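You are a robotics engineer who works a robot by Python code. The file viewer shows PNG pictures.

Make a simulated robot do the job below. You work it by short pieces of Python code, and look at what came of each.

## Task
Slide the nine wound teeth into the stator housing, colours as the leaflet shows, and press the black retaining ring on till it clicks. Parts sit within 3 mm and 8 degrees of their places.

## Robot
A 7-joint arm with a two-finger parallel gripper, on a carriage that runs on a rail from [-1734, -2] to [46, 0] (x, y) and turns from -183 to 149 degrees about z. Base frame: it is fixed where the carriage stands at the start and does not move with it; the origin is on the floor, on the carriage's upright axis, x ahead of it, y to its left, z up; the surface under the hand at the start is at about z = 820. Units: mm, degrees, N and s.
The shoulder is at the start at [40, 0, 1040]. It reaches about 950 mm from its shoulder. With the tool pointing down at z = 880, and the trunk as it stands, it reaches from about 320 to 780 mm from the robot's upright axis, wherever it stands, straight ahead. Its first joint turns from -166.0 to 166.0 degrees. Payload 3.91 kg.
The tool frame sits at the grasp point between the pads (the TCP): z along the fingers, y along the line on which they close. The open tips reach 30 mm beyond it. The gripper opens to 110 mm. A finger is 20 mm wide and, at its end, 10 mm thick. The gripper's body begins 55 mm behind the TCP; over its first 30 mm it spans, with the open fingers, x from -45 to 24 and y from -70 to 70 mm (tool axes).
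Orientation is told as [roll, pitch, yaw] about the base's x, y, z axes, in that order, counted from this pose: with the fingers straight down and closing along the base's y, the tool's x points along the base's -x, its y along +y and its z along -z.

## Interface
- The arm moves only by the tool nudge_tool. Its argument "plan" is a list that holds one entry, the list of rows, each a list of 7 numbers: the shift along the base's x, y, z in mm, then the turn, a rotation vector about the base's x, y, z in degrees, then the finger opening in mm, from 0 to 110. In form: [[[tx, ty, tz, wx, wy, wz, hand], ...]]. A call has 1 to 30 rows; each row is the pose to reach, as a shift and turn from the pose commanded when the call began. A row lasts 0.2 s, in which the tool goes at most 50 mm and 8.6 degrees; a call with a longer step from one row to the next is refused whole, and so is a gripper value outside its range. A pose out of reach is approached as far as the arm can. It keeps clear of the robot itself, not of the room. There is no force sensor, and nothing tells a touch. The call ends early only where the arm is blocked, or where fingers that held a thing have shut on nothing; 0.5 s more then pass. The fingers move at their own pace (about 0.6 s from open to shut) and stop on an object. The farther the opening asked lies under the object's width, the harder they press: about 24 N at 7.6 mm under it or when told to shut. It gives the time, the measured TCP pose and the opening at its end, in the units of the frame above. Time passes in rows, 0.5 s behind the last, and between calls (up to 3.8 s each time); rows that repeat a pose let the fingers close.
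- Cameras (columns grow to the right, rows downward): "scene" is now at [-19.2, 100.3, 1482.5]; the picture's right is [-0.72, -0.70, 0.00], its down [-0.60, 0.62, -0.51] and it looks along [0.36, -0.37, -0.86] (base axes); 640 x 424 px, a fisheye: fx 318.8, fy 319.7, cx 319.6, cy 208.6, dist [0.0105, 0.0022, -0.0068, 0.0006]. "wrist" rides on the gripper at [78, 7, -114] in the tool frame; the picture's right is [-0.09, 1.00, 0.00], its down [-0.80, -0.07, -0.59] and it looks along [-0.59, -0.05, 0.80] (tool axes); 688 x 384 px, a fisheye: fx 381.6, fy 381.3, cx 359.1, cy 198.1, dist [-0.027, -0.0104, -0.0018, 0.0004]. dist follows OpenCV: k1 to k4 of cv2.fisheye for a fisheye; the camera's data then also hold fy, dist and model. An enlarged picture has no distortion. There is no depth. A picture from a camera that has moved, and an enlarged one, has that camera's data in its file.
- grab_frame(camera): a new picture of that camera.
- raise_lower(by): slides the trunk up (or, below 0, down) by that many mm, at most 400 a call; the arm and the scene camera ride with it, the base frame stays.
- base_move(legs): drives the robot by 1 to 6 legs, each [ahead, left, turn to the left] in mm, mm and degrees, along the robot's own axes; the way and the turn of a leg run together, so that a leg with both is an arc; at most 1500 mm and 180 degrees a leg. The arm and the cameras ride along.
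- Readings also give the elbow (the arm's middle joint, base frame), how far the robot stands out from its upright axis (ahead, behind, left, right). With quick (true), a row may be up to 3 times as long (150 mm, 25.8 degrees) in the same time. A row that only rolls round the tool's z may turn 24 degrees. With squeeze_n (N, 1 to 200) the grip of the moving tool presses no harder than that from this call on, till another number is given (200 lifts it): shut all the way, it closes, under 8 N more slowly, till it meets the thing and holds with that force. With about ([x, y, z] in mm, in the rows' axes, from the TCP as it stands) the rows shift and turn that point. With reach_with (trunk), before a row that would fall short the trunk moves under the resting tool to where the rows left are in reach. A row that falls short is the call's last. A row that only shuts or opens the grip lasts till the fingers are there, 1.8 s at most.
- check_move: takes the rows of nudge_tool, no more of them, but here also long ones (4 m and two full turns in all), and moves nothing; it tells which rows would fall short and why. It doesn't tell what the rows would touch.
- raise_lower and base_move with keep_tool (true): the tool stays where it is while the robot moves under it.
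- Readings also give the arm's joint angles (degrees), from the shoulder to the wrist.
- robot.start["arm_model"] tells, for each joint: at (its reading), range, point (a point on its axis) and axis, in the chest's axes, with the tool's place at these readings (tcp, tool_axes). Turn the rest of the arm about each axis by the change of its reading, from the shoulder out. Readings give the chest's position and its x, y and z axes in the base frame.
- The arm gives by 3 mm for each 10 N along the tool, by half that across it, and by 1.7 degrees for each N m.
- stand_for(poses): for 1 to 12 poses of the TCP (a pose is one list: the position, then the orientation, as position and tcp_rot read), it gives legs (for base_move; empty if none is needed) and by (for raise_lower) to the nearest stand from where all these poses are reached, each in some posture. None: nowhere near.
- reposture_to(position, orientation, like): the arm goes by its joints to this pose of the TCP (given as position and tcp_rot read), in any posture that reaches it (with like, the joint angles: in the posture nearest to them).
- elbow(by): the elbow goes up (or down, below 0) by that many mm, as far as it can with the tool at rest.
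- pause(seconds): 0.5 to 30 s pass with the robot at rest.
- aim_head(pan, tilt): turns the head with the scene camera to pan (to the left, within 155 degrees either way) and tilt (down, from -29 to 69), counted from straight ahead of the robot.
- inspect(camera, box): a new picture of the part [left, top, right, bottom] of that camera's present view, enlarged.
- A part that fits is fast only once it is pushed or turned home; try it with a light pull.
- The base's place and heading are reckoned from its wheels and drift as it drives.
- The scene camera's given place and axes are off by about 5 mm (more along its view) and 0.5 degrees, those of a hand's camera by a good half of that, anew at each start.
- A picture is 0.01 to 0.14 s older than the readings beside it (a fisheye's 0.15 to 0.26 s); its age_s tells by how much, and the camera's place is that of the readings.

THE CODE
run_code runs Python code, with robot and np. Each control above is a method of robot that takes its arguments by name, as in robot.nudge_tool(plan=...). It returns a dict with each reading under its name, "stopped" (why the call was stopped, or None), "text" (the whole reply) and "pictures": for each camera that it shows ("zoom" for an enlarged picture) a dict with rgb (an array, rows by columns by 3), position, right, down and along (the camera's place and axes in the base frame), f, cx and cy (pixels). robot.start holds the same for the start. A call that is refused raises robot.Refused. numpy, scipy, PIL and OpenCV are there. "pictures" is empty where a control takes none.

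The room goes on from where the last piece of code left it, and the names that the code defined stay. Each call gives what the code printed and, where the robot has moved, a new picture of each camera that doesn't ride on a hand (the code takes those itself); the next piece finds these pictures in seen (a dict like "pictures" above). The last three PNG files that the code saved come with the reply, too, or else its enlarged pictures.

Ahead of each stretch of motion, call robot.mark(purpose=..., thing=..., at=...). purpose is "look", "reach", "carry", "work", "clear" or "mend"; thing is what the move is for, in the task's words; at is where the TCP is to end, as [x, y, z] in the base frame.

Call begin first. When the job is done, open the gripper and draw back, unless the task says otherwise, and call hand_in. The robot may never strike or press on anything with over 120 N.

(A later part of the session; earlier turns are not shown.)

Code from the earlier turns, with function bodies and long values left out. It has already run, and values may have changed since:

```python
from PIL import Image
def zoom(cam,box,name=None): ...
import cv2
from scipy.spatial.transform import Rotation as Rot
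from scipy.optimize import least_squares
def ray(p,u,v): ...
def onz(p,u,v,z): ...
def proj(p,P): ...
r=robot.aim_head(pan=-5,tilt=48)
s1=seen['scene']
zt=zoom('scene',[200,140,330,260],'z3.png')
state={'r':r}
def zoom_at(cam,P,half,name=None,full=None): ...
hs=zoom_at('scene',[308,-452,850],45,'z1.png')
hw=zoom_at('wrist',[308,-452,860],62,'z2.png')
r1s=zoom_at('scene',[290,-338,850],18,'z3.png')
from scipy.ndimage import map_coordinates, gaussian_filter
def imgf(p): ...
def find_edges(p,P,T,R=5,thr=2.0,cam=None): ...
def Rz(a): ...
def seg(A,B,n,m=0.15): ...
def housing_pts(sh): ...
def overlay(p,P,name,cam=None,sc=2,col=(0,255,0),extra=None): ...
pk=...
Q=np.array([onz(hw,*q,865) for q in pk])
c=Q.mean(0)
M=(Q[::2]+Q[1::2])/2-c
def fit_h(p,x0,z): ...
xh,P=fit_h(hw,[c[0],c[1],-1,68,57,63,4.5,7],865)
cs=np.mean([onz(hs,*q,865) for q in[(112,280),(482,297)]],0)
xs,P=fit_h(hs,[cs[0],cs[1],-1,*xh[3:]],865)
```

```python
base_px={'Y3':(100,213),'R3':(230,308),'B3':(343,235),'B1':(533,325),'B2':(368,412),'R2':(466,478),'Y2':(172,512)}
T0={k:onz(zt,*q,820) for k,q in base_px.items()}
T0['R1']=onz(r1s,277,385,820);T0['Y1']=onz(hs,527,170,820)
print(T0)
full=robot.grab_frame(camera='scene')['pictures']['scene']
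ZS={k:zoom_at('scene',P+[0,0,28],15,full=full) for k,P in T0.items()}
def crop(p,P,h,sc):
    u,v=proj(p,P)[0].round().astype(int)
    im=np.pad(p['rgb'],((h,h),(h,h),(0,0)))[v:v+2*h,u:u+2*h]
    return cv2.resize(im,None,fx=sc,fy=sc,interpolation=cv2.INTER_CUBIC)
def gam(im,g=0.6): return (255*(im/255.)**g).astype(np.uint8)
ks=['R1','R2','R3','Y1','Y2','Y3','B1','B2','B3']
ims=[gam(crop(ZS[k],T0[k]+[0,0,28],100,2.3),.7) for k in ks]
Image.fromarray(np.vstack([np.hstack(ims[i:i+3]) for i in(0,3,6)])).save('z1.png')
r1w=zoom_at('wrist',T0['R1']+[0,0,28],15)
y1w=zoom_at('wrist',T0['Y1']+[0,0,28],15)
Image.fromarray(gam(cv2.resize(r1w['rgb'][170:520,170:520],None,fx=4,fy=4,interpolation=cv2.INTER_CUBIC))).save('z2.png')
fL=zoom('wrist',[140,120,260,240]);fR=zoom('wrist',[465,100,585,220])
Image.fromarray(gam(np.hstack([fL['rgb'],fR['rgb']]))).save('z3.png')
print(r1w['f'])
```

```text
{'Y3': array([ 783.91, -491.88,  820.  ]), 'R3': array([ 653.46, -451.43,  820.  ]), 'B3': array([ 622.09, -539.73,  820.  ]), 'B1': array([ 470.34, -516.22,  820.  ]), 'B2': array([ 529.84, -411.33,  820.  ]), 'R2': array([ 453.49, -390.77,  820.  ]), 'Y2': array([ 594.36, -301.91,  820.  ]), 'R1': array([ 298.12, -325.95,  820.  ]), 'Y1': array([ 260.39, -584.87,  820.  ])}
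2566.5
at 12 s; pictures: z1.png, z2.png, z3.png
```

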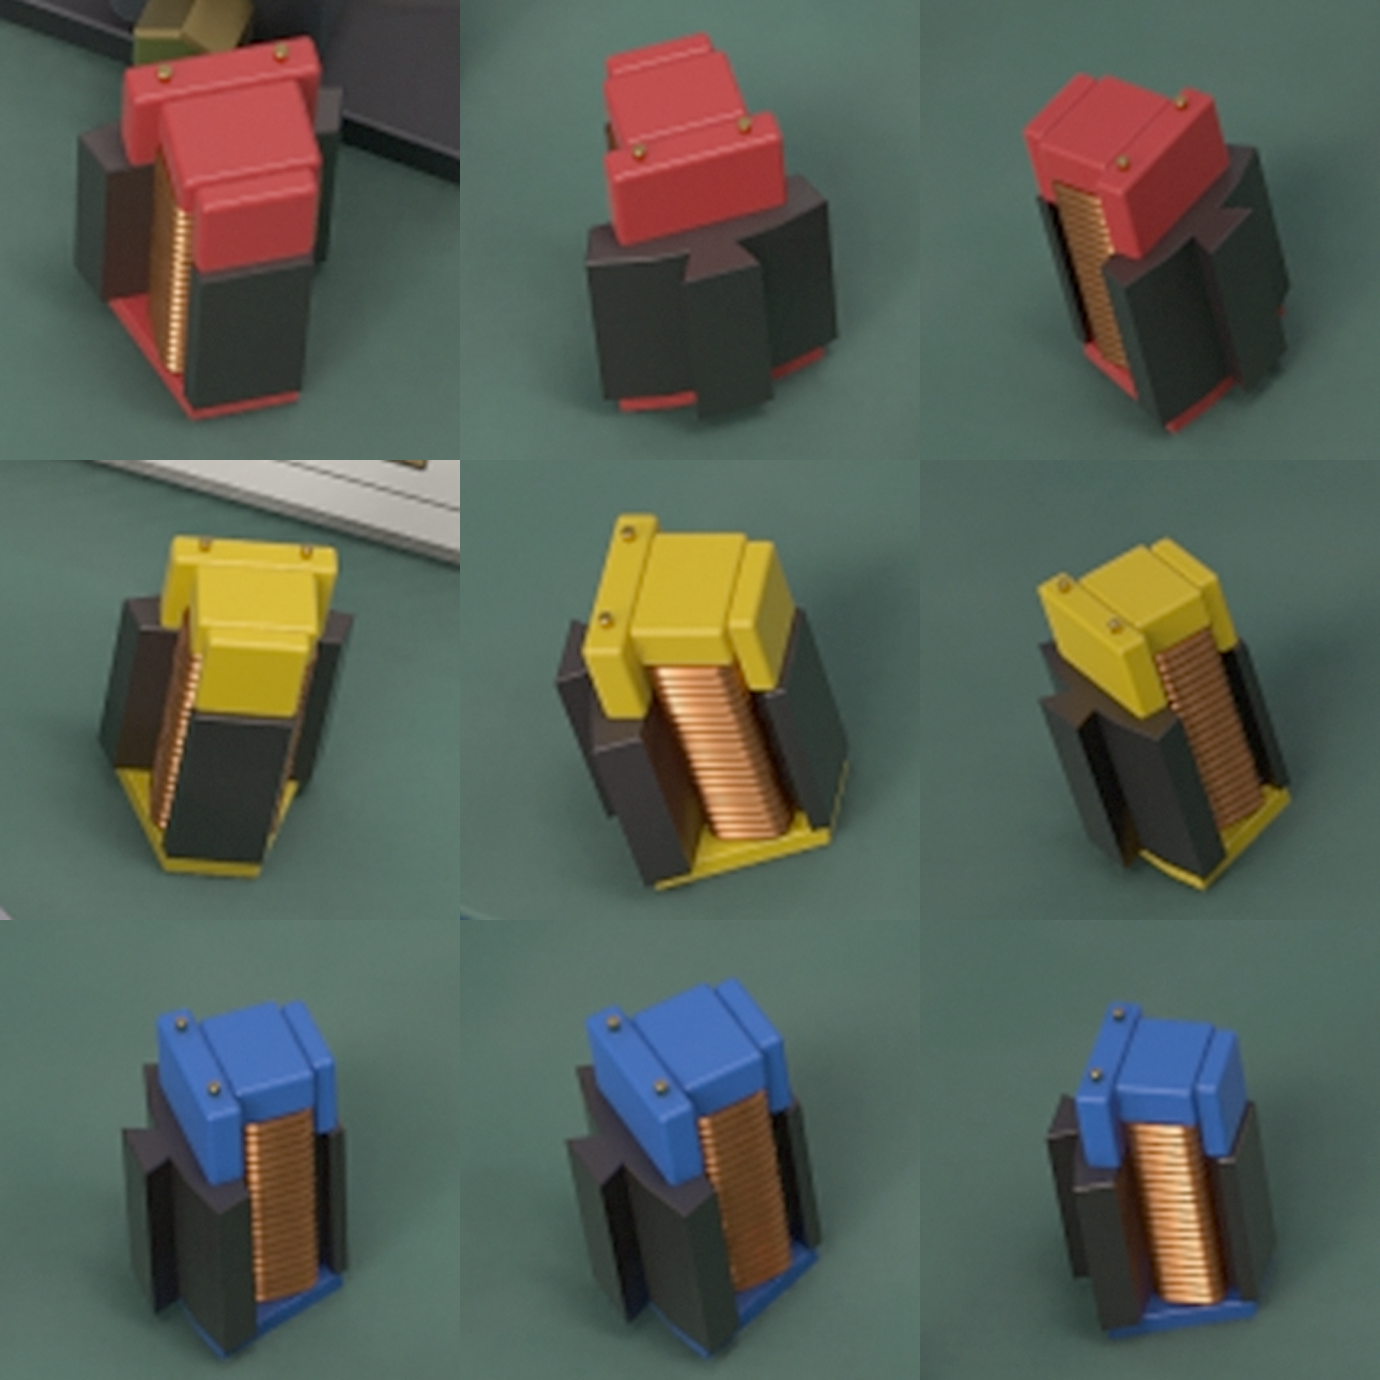

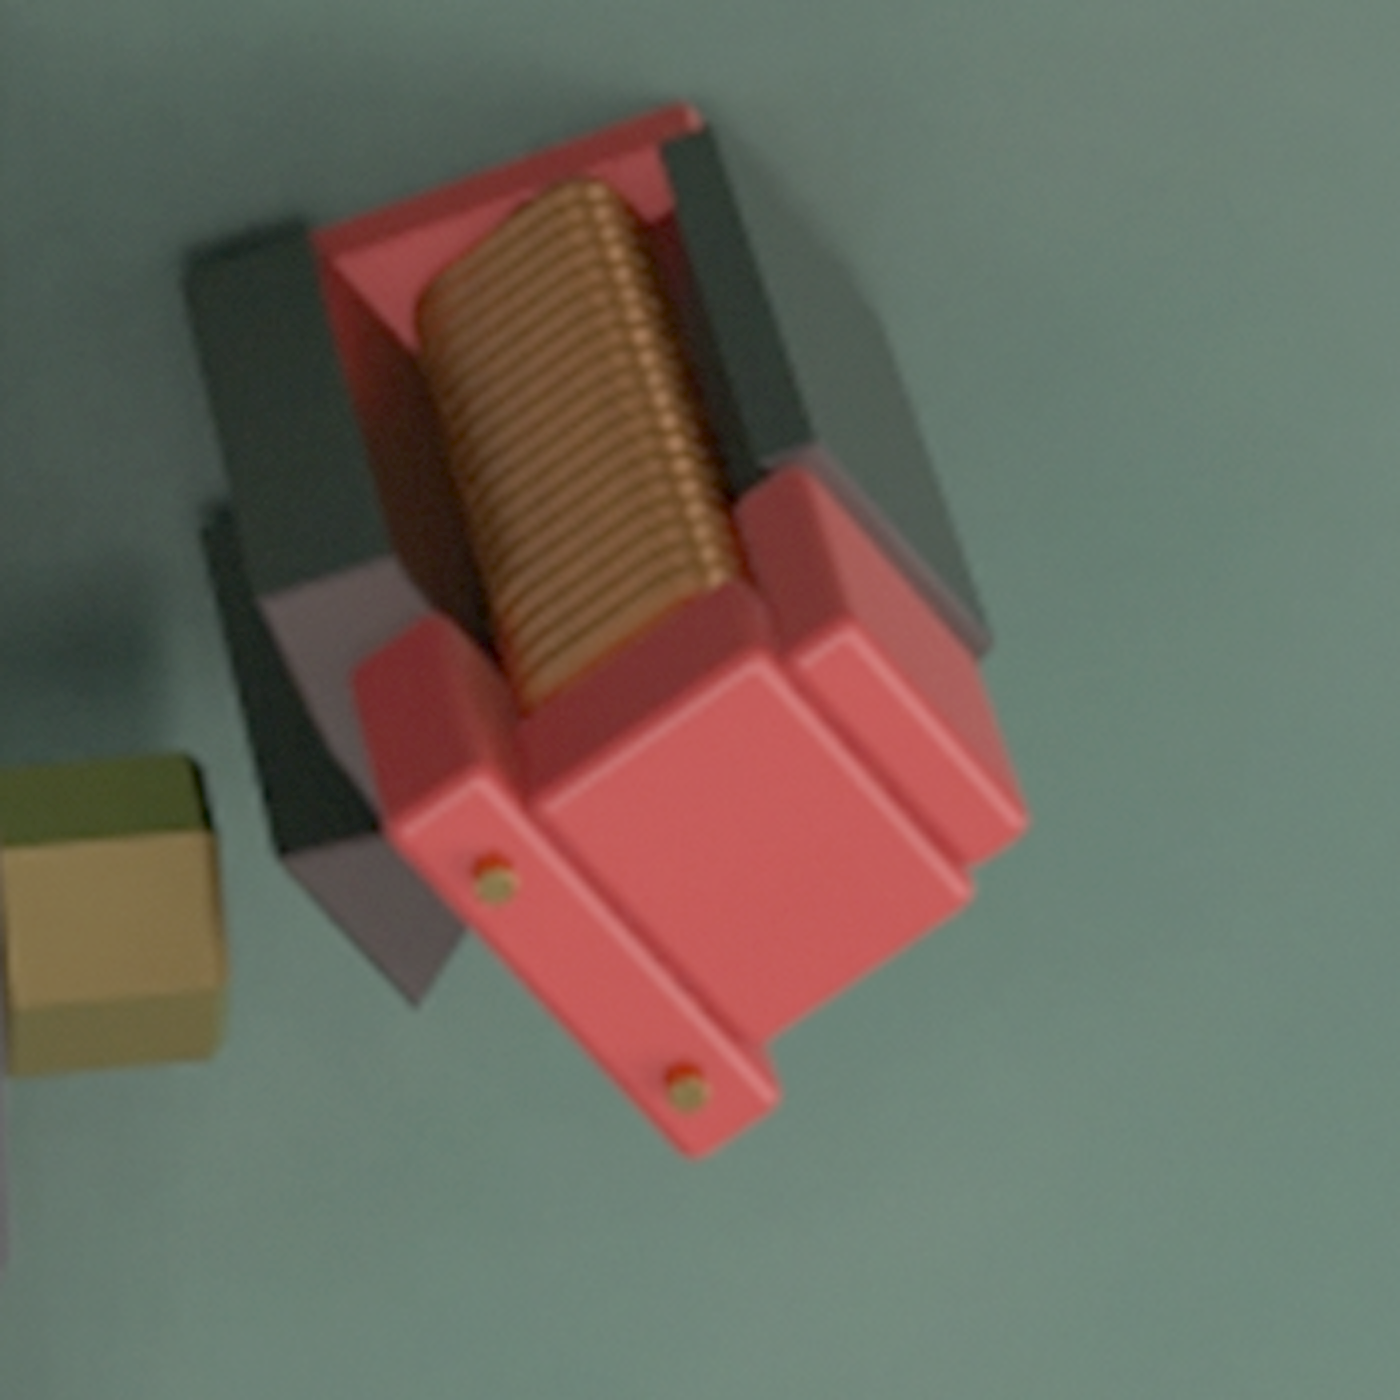

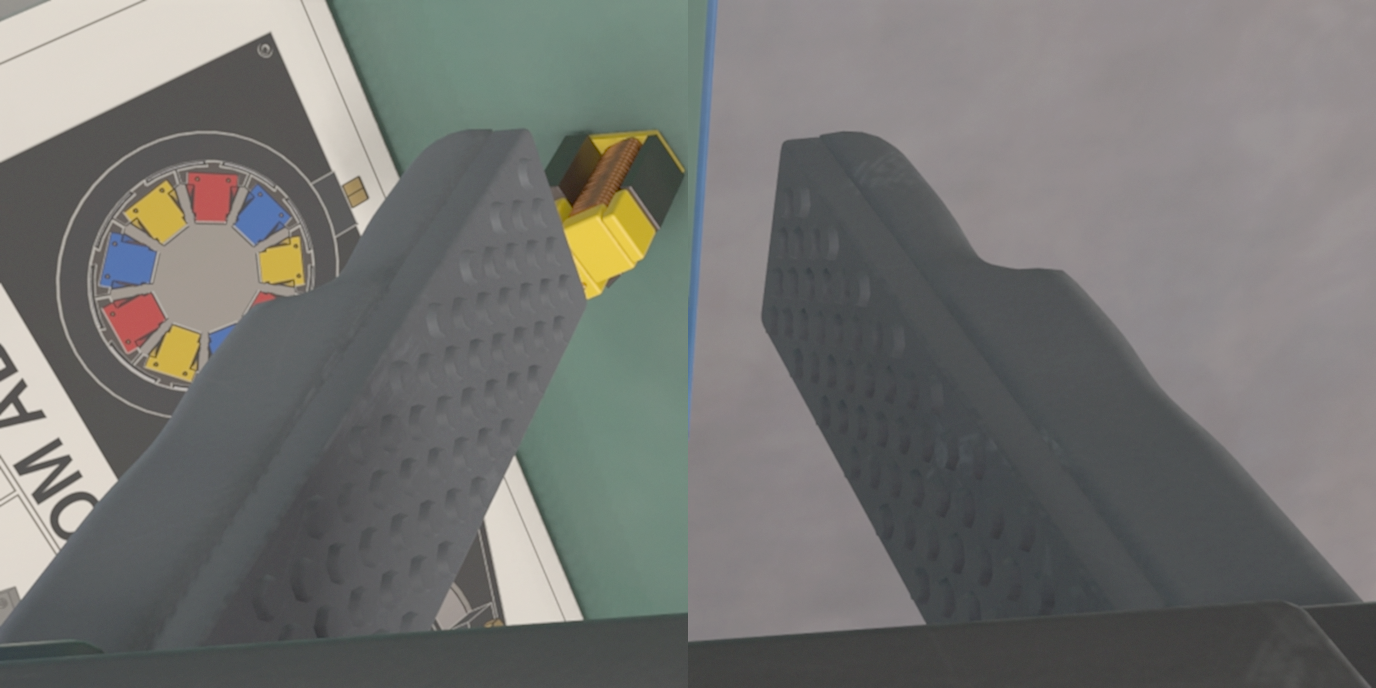

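```python
SH=dict(g=13,t1=5,w1=14,t2=4,w2=8.5,w3=10,H=56,H2=56,H3=56,hm=49,hc=40,hb=3,hd=3,yi=9,yw1=17,yo=15,yw2=19,xn=18,an=3.7,xb=23,bw=6,sx=14,st=3,sw1=8.5,sw2=9.5,bx=14,bw1=8.5)
def c4(X,Y): return ((X+.5)/4-.5+170,(Y+.5)/4-.5+170)
def cm(k,X,Y):
    i=ks.index(k);u,v=proj(ZS[k],T0[k]+[0,0,28])[0].round()
    return ((X-460*(i%3)+.5)/2.3-.5+u-100,(Y-460*(i//3)+.5)/2.3-.5+v-100)
obs=[]
for e,q in [('g,-w1,H',(392,835)),('g,w1,H',(695,1163)),('g-t1,w1,H',(782,1100)),('g-t1,-w1,H',(483,772)),('g,-w1,hc',(352,672)),('g-t1,-w1,hc',(442,612)),('-g,-w2,H2',(855,622)),('-g,w2,H2',(1032,825)),('-g+t2,-w2,H2',(795,660)),('-g,-w2,hc',(803,465)),('g-t1,-w3,H3',(540,805)),('-g+t2,-w3,H3',(765,650)),('-g+t2,w3,H3',(975,893)),('yo,-yw2,hc',(260,597)),('yi,-yw1,hc',(393,555)),('yo,-yw2,hb',(183,262)),('yi,-yw1,hb',(308,222)),('xb,-bw,hc',(280,855)),('xb,bw,hc',(417,1007)),('xb,-bw,hd',(200,520)),('-sx,-sw1,hc',(817,443)),('-sx,sw1,hc',(995,645)),('-sx+st,-sw2,hc',(760,462)),('-sx,-sw1,hb',(708,130)),('-bx,-bw1,0',(688,100))]: obs.append((0,e,c4(*q)))
for e,q in [('g,-w1,H',(610,180)),('g,w1,H',(782,138)),('g,-w1,hc',(620,246)),('g,w1,hc',(786,203)),('yo,-yw2,hc',(587,263)),('yo,yw2,hc',(828,201)),('yi,-yw1,hc',(590,229)),('yi,yw1,hc',(803,176)),('xn,-an,hc',(690,254)),('xn,an,hc',(735,241)),('xb,-bw,hc',(685,282)),('xb,bw,hc',(761,262)),('xb,-bw,hd',(699,420)),('xb,bw,hd',(773,400)),('yo,-yw2,hb',(604,399)),('yo,yw2,hb',(838,338)),('-g,-w2,H2',(608,58)),('-g,w2,H2',(708,33))]: obs.append((1,e,cm('R2',*q)))
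for e,q in [('g,w1,H',(584,650)),('g,-w1,H',(620,515)),('g,w1,hc',(608,717)),('-g,w2,hc',(778,690)),('-g,w2,H2',(755,624)),('-g,-w2,H2',(772,543)),('yo,yw2,hc',(595,750)),('yi,yw1,hc',(641,738)),('yo,yw2,hb',(648,888)),('xb,bw,hc',(556,683)),('xb,-bw,hc',(572,620)),('-bx,bw1,0',(828,842))]: obs.append((2,e,cm('Y2',*q)))
cams=[r1w,ZS['R2'],ZS['Y2']];keys=list(SH);v0=np.array([SH[k] for k in keys],float)
def f(x):
    d=dict(zip(keys,x[9:]));res=[]
    for i,e,q in obs:
        P=Rz(x[3*i+2])@np.array(eval(e,{},d),float)+[x[3*i],x[3*i+1],820]
        res+=list(proj(cams[i],P)[0]-q)
    return np.r_[res,0.05*(x[9:]-v0)]
s=least_squares(f,np.r_[298,-330,-60,453,-391,130,594,-302,30,v0])
print(s.x[:9],np.std(s.fun));SH=dict(zip(keys,s.x[9:]));print({k:round(v,2) for k,v in SH.items()})
# fingertips in tool frame
R0=np.diag([-1.,1,-1])
def Rtool(rot): return Rot.from_euler('xyz',rot,degrees=True).as_matrix()@R0
def totool(p,tcp,rot):
    R=Rtool(rot);q=dict(p);q['position']=R.T@(p['position']-np.array(tcp))
    for k in('right','down','along'):q[k]=R.T@p[k]
    return q
rr=state['r']
for p,y,pts in((fL,-55.1,[(529,128),(588,302)]),(fR,55.1,[(782-688,140),(761-688,318)])):
    q=totool(p,rr['position'],rr['tcp_rot'])
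    for u,v in pts:
        d=ray(q,u,v);print(q['position']+d*(y-q['position'][1])/d[1], q['position']+d*(30-q['position'][2])/d[2])
with np.printoptions(precision=4):print(q['position'],q['right'],q['down'],q['along'])
```

```text
[ 292.72 -327.52  -54.83  455.63 -394.57  132.37  590.42 -303.71   24.31] 0.728886404706583
{'g': np.float64(11.62), 't1': np.float64(5.5), 'w1': np.float64(12.5), 't2': np.float64(3.91), 'w2': np.float64(7.46), 'w3': np.float64(8.85), 'H': np.float64(53.55), 'H2': np.float64(53.13), 'H3': np.float64(53.03), 'hm': np.float64(49.0), 'hc': np.float64(37.66), 'hb': np.float64(3.66), 'hd': np.float64(3.53), 'yi': np.float64(6.42), 'yw1': np.float64(16.4), 'yo': np.float64(12.6), 'yw2': np.float64(18.66), 'xn': np.float64(15.92), 'an': np.float64(3.49), 'xb': np.float64(20.79), 'bw': np.float64(5.89), 'sx': np.float64(12.58), 'st': np.float64(2.58), 'sw1': np.float64(7.5), 'sw2': np.float64(8.75), 'bx': np.float64(11.78), 'bw1': np.float64(7.55)}
[ 14.76 -55.1   25.85] [ 12.87 -56.92  30.  ]
[ -3.86 -55.1   26.17] [ -6.11 -56.77  30.  ]
[10.13 55.1  37.71] [13.6  52.63 30.  ]
[-9.4  55.1  37.48] [-5.06 52.7  30.  ]
[  78.6427    6.2961 -114.3856] [-0.088   0.9961  0.0022] [-0.8008 -0.0695 -0.5949] [-0.5925 -0.0541  0.8038]
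at 12 s; pictures: none, as the robot has not moved
```

```python
def box2(x0,x1,w): return np.array([[x0,-w],[x1,-w],[x1,w],[x0,w]],float)
def tooth_prisms(S):
    class o: pass
    o=type('o',(),S)
    ys=np.array([-o.yw2,-(o.yw2+o.an)/2,-o.an,o.an,(o.yw2+o.an)/2,o.yw2])
    xs=o.xn+(o.yo-o.xn)*(ys**2-o.an**2)/(o.yw2**2-o.an**2)
    yoke=np.vstack([[o.yi,-o.yw1],np.stack([xs,ys],1),[o.yi,o.yw1]])
    return [(box2(o.g-o.t1,o.g,o.w1),o.hc,o.H),(box2(-o.g,-o.g+o.t2,o.w2),o.hc,o.H2),(box2(-o.g+o.t2,o.g-o.t1,o.w3),o.hm,o.H3),
      (yoke,o.hb,o.hc),(np.array([[o.xn,-o.an],[o.xb,-o.bw],[o.xb,o.bw],[o.xn,o.an]]),o.hd,o.hc),
      (np.array([[-o.sx,-o.sw1],[-o.sx+o.st,-o.sw2],[-o.sx+o.st,o.sw2],[-o.sx,o.sw1]]),o.hb,o.hc),
      (np.array([[-o.bx,-o.bw1],[o.bo,-o.bw2],[o.bo,o.bw2],[-o.bx,o.bw1]]),0,o.hb-0.5),
      (box2(-o.g+o.t2,o.g-o.t1,8.8),o.hb,o.hm),(box2(-o.sx+1,o.yi+1,5),o.hb,o.hc)]
def tooth_pts(S,den=1):
    pr=tooth_prisms(S);L=[]
    def e(i,a,za,b,zb,n):
        poly=pr[i][0];L.append(seg([*poly[a],pr[i][1+za]],[*poly[b],pr[i][1+zb]],int(n*den)))
    for i,ns in((0,(2,10,2,10)),(1,(2,0,2,7))):
        for a in range(4):
            if ns[a]: e(i,a,1,(a+1)%4,1,ns[a])
            e(i,a,0,a,1,5)
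    e(0,1,0,2,0,10);e(0,0,0,1,0,2);e(0,2,0,3,0,2);e(1,3,0,0,0,6)
    e(2,0,1,1,1,6);e(2,2,1,3,1,6)
    for a in(0,1,2,4,5,6): e(3,a,1,a+1,1,4);e(3,a,0,a+1,0,4)
    for a in(0,1,6,7): e(3,a,0,a,1,12)
    for a,n in((0,3),(1,6),(2,3)): e(4,a,1,a+1,1,n);e(4,a,0,a+1,0,n)
    for a in(1,2): e(4,a,0,a,1,12)
    for a in(0,3): e(5,a,0,a,1,12)
    e(5,3,1,0,1,6);e(5,3,0,0,0,6);e(5,0,0,1,0,2);e(5,2,0,3,0,2);e(5,0,1,1,1,2);e(5,2,1,3,1,2)
    e(6,3,0,0,0,6);e(6,0,0,1,0,10);e(6,2,0,3,0,10)
    return np.vstack([l[0] for l in L]),np.vstack([l[1] for l in L])
def occl(P,C,prisms,grow=-0.05):
    """points P, camera C in the prisms' frame"""
    hid=np.zeros(len(P),bool);D=C-P
    for poly,z0,z1 in prisms:
        ed=np.roll(poly,-1,0)-poly;N=np.stack([ed[:,1],-ed[:,0],0*ed[:,0]],1);N/=np.linalg.norm(N,axis=1)[:,None]
        d=(N[:,:2]*poly).sum(1);N=np.vstack([N,[0,0,1],[0,0,-1]]);d=np.r_[d,z1,-z0]+grow
        num=d-P@N.T;den=D@N.T;den[abs(den)<1e-9]=1e-9;t=num/den
        t0=np.where(den<0,t,0).max(1);t1=np.where(den>0,t,1).min(1)
        hid|=np.maximum(t0,0)<np.minimum(t1,1)
    return hid
SH.update(bo=12.0,bw2=16.5)
def tooth_vis(cam,R,t,S=None,den=1):
    S=S or SH;P,T=tooth_pts(S,den);C=R.T@(cam['position']-t)
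    return ~occl(P,C,tooth_prisms(S))
def fit_tooth(p,x0,z=820,Rs=(8,5,3,2),cam=None,extra=None,den=1):
    cam=cam or p;x=np.array(x0,float);P0,T0_=tooth_pts(SH,den)
    for R_ in Rs:
        R=Rz(x[2]);t=np.array([x[0],x[1],z]);v=tooth_vis(cam,R,t,den=den)
        if extra: v&=~extra(P0@R.T+t)
        ok,tg,n,st=find_edges(p,P0@R.T+t,T0_@R.T,R_,cam=cam);ok&=v
        f=lambda x:((proj(cam,P0[ok]@Rz(x[2]).T+[x[0],x[1],z])-tg[ok])*n[ok]).sum(1)
        s=least_squares(f,x,loss='soft_l1',f_scale=0.5);x=s.x
    return x,(abs(s.fun)<1).sum()/v.sum(),P0[v]@Rz(x[2]).T+[x[0],x[1],z]
pins={'R1':[(164,73),(280,52)],'R2':[(744,124),(639,151)],'R3':[(1182,102),(1123,162)],'Y1':[(205,544),(306,551)],'Y2':[(605,619),(628,532)],'Y3':[(1116,626),(1064,583)],'B1':[(214,1088),(181,1023)],'B2':[(661,1086),(614,1022)],'B3':[(1097,1074),(1119,1013)]}
TS={};ims=[]
for k in ks:
    a,b=[onz(ZS[k],*cm(k,*q),875) for q in pins[k]]
    d=a-b;ph=np.degrees(np.arctan2(d[1],d[0]))-90;c=(a+b)/2-Rz(ph)@[9,0,0]
    x,q,P=fit_tooth(ZS[k],[c[0],c[1],ph%360]);TS[k]=x;print(k,x,round(q,2))
    im=overlay(ZS[k],P,None);u,v=(proj(ZS[k],T0[k]+[0,0,28])[0]*2).astype(int);ims.append(gam(im[v-200:v+200,u-200:u+200],.7))
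Image.fromarray(np.vstack([np.hstack(ims[i:i+3]) for i in(0,3,6)])).save('z1.png')
```

```text
R1 [ 298.18 -326.42  305.93] 0.72
R2 [ 455.72 -394.64  132.43] 0.75
R3 [ 654.84 -450.25  177.59] 0.72
Y1 [ 259.23 -582.3   288.41] 0.69
Y2 [ 590.58 -303.68   24.21] 0.62
Y3 [ 779.68 -492.06   70.68] 0.75
B1 [ 466.12 -516.26   45.67] 0.69
B2 [ 527.34 -413.16   57.78] 0.67
B3 [ 615.87 -538.71   17.47] 0.68
at 12 s; pictures: z1.png
```

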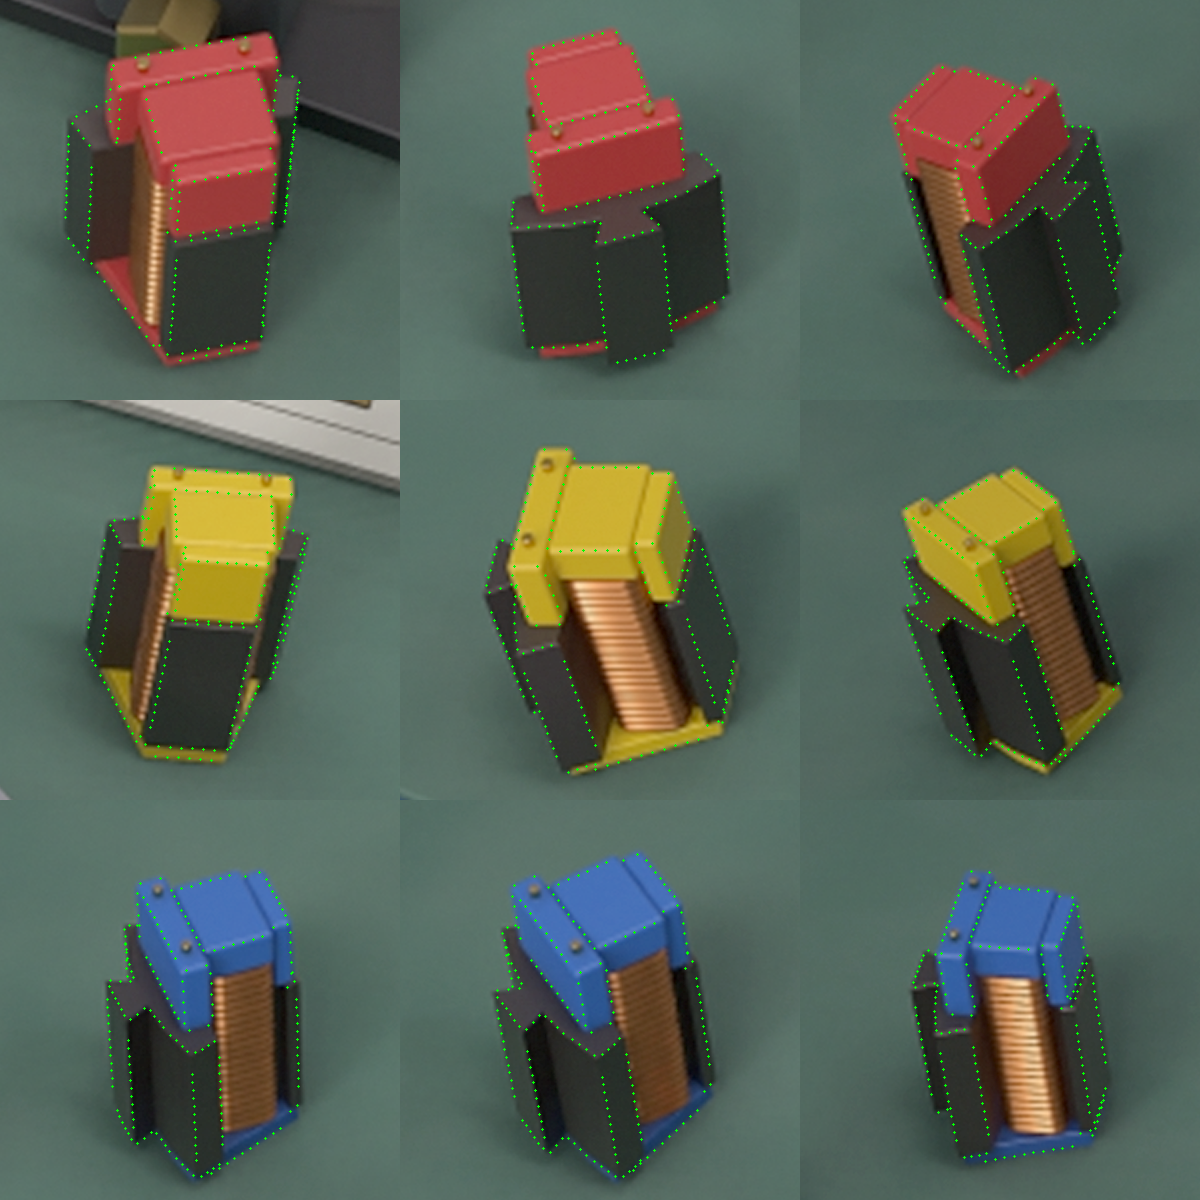

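```python
from scipy.ndimage import gaussian_filter1d
cmd={'p':np.array(state['r']['position'],float),'R':Rtool(state['r']['tcp_rot']),'g':110.}
def Ryaw(psi): return Rz(psi)@R0
def brief(r): print('t',r['clock'],'pos',r['position'],'rot',r['tcp_rot'],'grip',r['grip_width'],'J',r['joint angles'],'chest',r['chest position'][2],'stop',r['stopped'])
def send(poses,**kw):
    rows=[[*map(float,p-cmd['p']),*map(float,Rot.from_matrix(R@cmd['R'].T).as_rotvec(degrees=True)),float(g)] for p,R,g in poses]
    if kw.pop('check',False): print(len(rows),robot.check_move(plan=[rows])['text']);return
    r=robot.nudge_tool(plan=[rows],**kw);state['r']=r
    cmd['p'],cmd['R'],cmd['g']=np.array(poses[-1][0],float),poses[-1][1],poses[-1][2]
    brief(r)
    if r['stopped']: print(r['text'])
    return r
def path(pts,R1,g1=None,rot_span=(0,1),g_span=(0,1),vmax=42,wmax=8.2,blend=12,nmin=3):
    """flowing path from the commanded pose through pts; spans are fractions of its length"""
    P=np.vstack([cmd['p']]+[np.array(q,float) for q in pts]);d=np.r_[0,np.cumsum(np.linalg.norm(np.diff(P,axis=0),axis=1))];L=d[-1]
    N=600;s=np.linspace(0,1,N);C=np.stack([np.interp(s*L,d,P[:,i]) for i in range(3)],1)
    if len(pts)>1:
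        E=np.vstack([2*C[0]-C[:0:-1],C,2*C[-1]-C[-2::-1]]);C=gaussian_filter1d(E,blend/L*N,axis=0)[N-1:2*N-1]
    rv=Rot.from_matrix(R1@cmd['R'].T).as_rotvec(degrees=True);A=np.linalg.norm(rv)
    ramp=lambda sp:np.clip((s-sp[0])/(sp[1]-sp[0]),0,1)
    a=ramp(rot_span);g1=cmd['g'] if g1 is None else g1;gg=cmd['g']+(g1-cmd['g'])*ramp(g_span)
    cost=np.r_[0,np.cumsum(np.maximum(np.linalg.norm(np.diff(C,axis=0),axis=1)/vmax,np.diff(a)*A/wmax))]
    n=nmin
    while True:
        w=np.minimum(1,np.minimum(np.arange(1,n+1)/2.5,(np.arange(n,0,-1)-.3)/2.7))
        if w.sum()>=cost[-1]:break
        n+=1
    idx=np.interp(np.cumsum(w)/w.sum()*cost[-1],cost,np.arange(N));I=np.arange(N)
    out=[(np.array([np.interp(i,I,C[:,j]) for j in range(3)]),Rot.from_rotvec(rv*np.interp(i,I,a),degrees=True).as_matrix()@cmd['R'],np.interp(i,I,gg)) for i in idx]
    out[-1]=(P[-1],R1,g1);return out
tgt=[292,-326,935]
robot.mark(purpose='reach',thing='red wound tooth',at=[292,-326,890])
r=send(path([[270,-335,1000],tgt],Ryaw(35.5),42,rot_span=(0,.9),g_span=(0,.6),blend=25))
print(r['pictures'].keys())
full=robot.grab_frame(camera='wrist')['pictures']['wrist']
Image.fromarray(full['rgb']).resize((1376,768),Image.LANCZOS).save('w.png')
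v1=zoom_at('wrist',[293,-327,848],60,'z1.png',full)
```

```text
t 14.1 pos [291.4, -326.3, 936.1] rot [0.0, 0.1, 35.5] grip 42.0 J [-15.3, 12.7, -6.7, 129.8, 2.3, 37.6, -89.6] chest 1040.0 stop None
dict_keys([])
at 14 s; pictures: scene, w.png, z1.png
```

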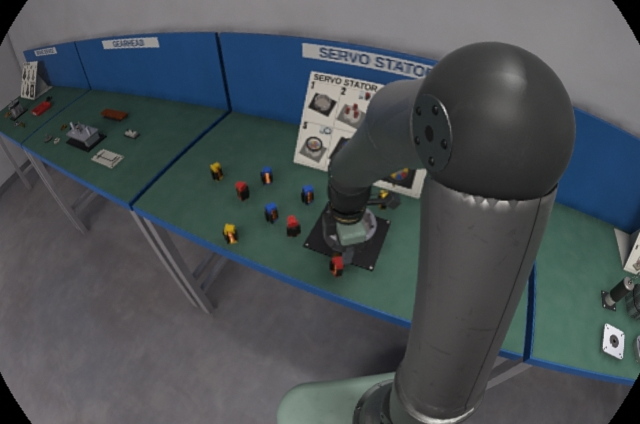

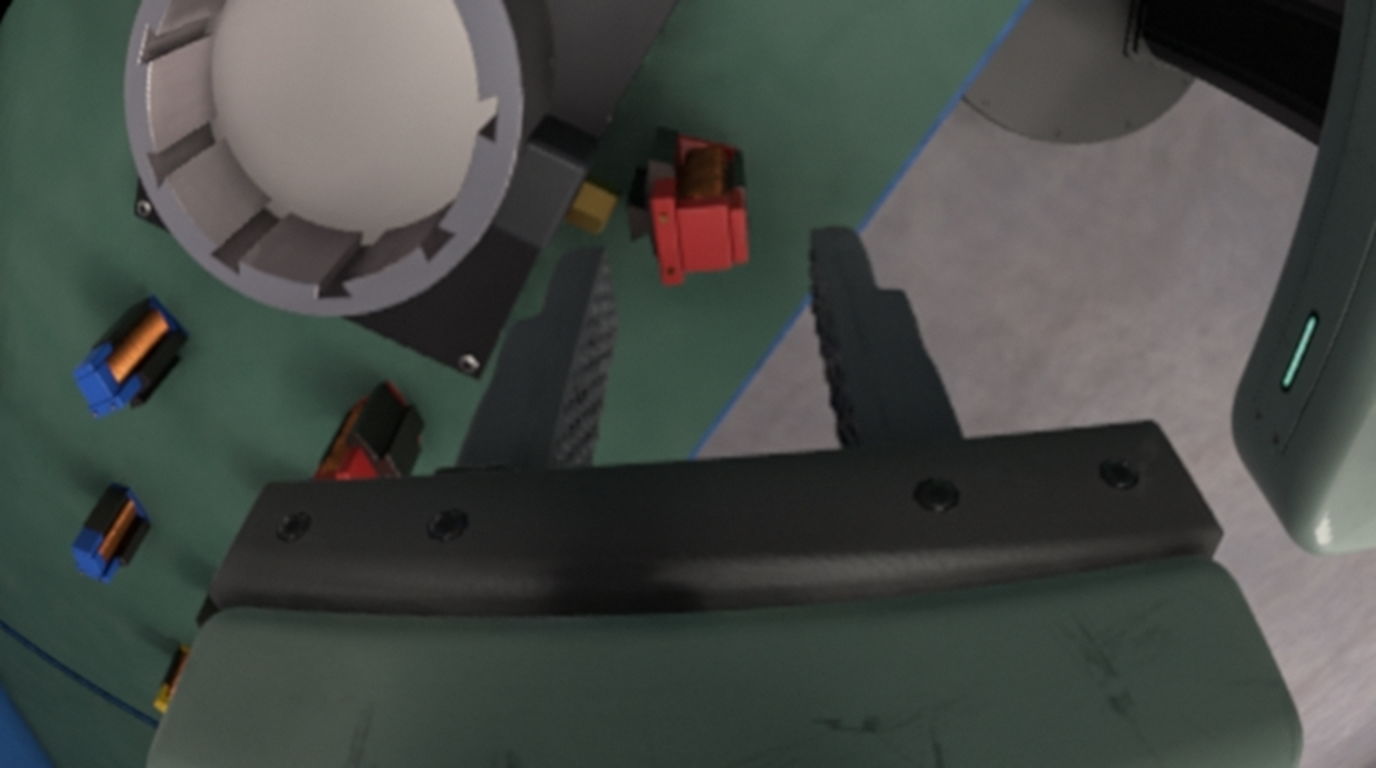

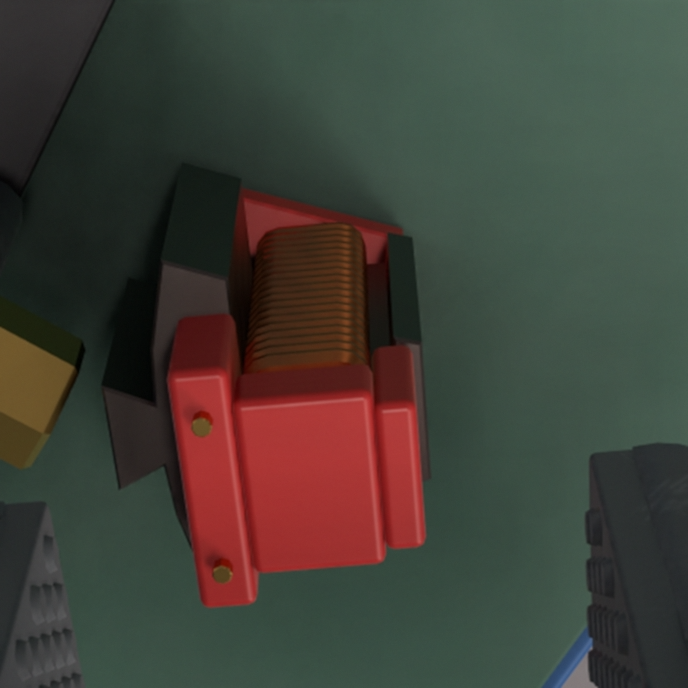

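```python
v1h=zoom('wrist',[55,0,275,170]);v1b=zoom_at('wrist',[462,-516,848],40,None,full);v1b3=zoom_at('wrist',[612,-539,848],40,None,full)
v1f=zoom('wrist',[265,100,455,235],'z3.png')
def Rc(p): return np.stack([p['right'],p['down'],p['along']],1)
def corr(p,d):
    R=Rc(p);q={k:v for k,v in p.items()};q['position']=p['position']+R@d[:3]
    R2=R@Rot.from_rotvec(d[3:],degrees=True).as_matrix();q['right'],q['down'],q['along']=R2.T;return q
rr=state['r'];rr1=rr
q=totool(v1f,rr['position'],rr['tcp_rot'])
with np.printoptions(precision=4):print(q['position'],q['right'],q['down'],q['along'])
def init_tooth(p,x0,z=820,cam=None,rng=8,extra=None):
    cam=cam or p;g=imgf(p);G=np.sqrt(sum(cv2.Sobel(g[...,c],cv2.CV_64F,1,0)**2+cv2.Sobel(g[...,c],cv2.CV_64F,0,1)**2 for c in range(3)))
    sc=p['f']/((np.array([x0[0],x0[1],z+30])-cam['position'])@cam['along'])
    G=gaussian_filter(np.sqrt(G),0.35*sc);P0,_=tooth_pts(SH);best=(-1,None)
    P0=P0[tooth_vis(cam,Rz(x0[2]),np.array([x0[0],x0[1],z]))]@Rz(x0[2]).T
    for dx in np.arange(-rng,rng+.1,.5):
        for dy in np.arange(-rng,rng+.1,.5):
            uv=proj(cam,P0+[x0[0]+dx,x0[1]+dy,z]);s=map_coordinates(G,[uv[:,1],uv[:,0]],order=1).sum()
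            if s>best[0]:best=(s,[x0[0]+dx,x0[1]+dy,x0[2]])
    return fit_tooth(p,best[1],z,cam=cam,Rs=(10,6,4,3),extra=extra)
ims=[];F={}
for nm,p,k in(('r1w',r1w,'R1'),('v1',v1,'R1'),('v1b',v1b,'B1'),('v1b3',v1b3,'B3')):
    x,qq,P=init_tooth(p,TS[k],rng=12);print(nm,x,qq);F[nm]=x;ims.append(gam(overlay(p,P,None,sc=1),.7))
Image.fromarray(np.vstack([np.hstack(ims[:2]),np.hstack(ims[2:])])).save('z1.png')
P,_=housing_pts(xh[3:]*427.5/432.5);overlay(v1h,P@Rz(.45).T+[311.3,-447.3,870],'z2.png');
```

```text
[  78.1236    5.9588 -113.8638] [-0.0887  0.996   0.003 ] [-0.8003 -0.0694 -0.5955] [-0.5929 -0.0554  0.8033]
r1w [ 292.86 -327.59  305.25] 0.6582914572864321
v1 [ 297.63 -329.15  304.92] 0.2751322751322751
v1b [ 459.66 -513.06   45.84] 0.3701923076923077
v1b3 [ 604.67 -535.2    16.27] 0.5170454545454546
at 14 s; pictures: z3.png, z1.png, z2.png
```

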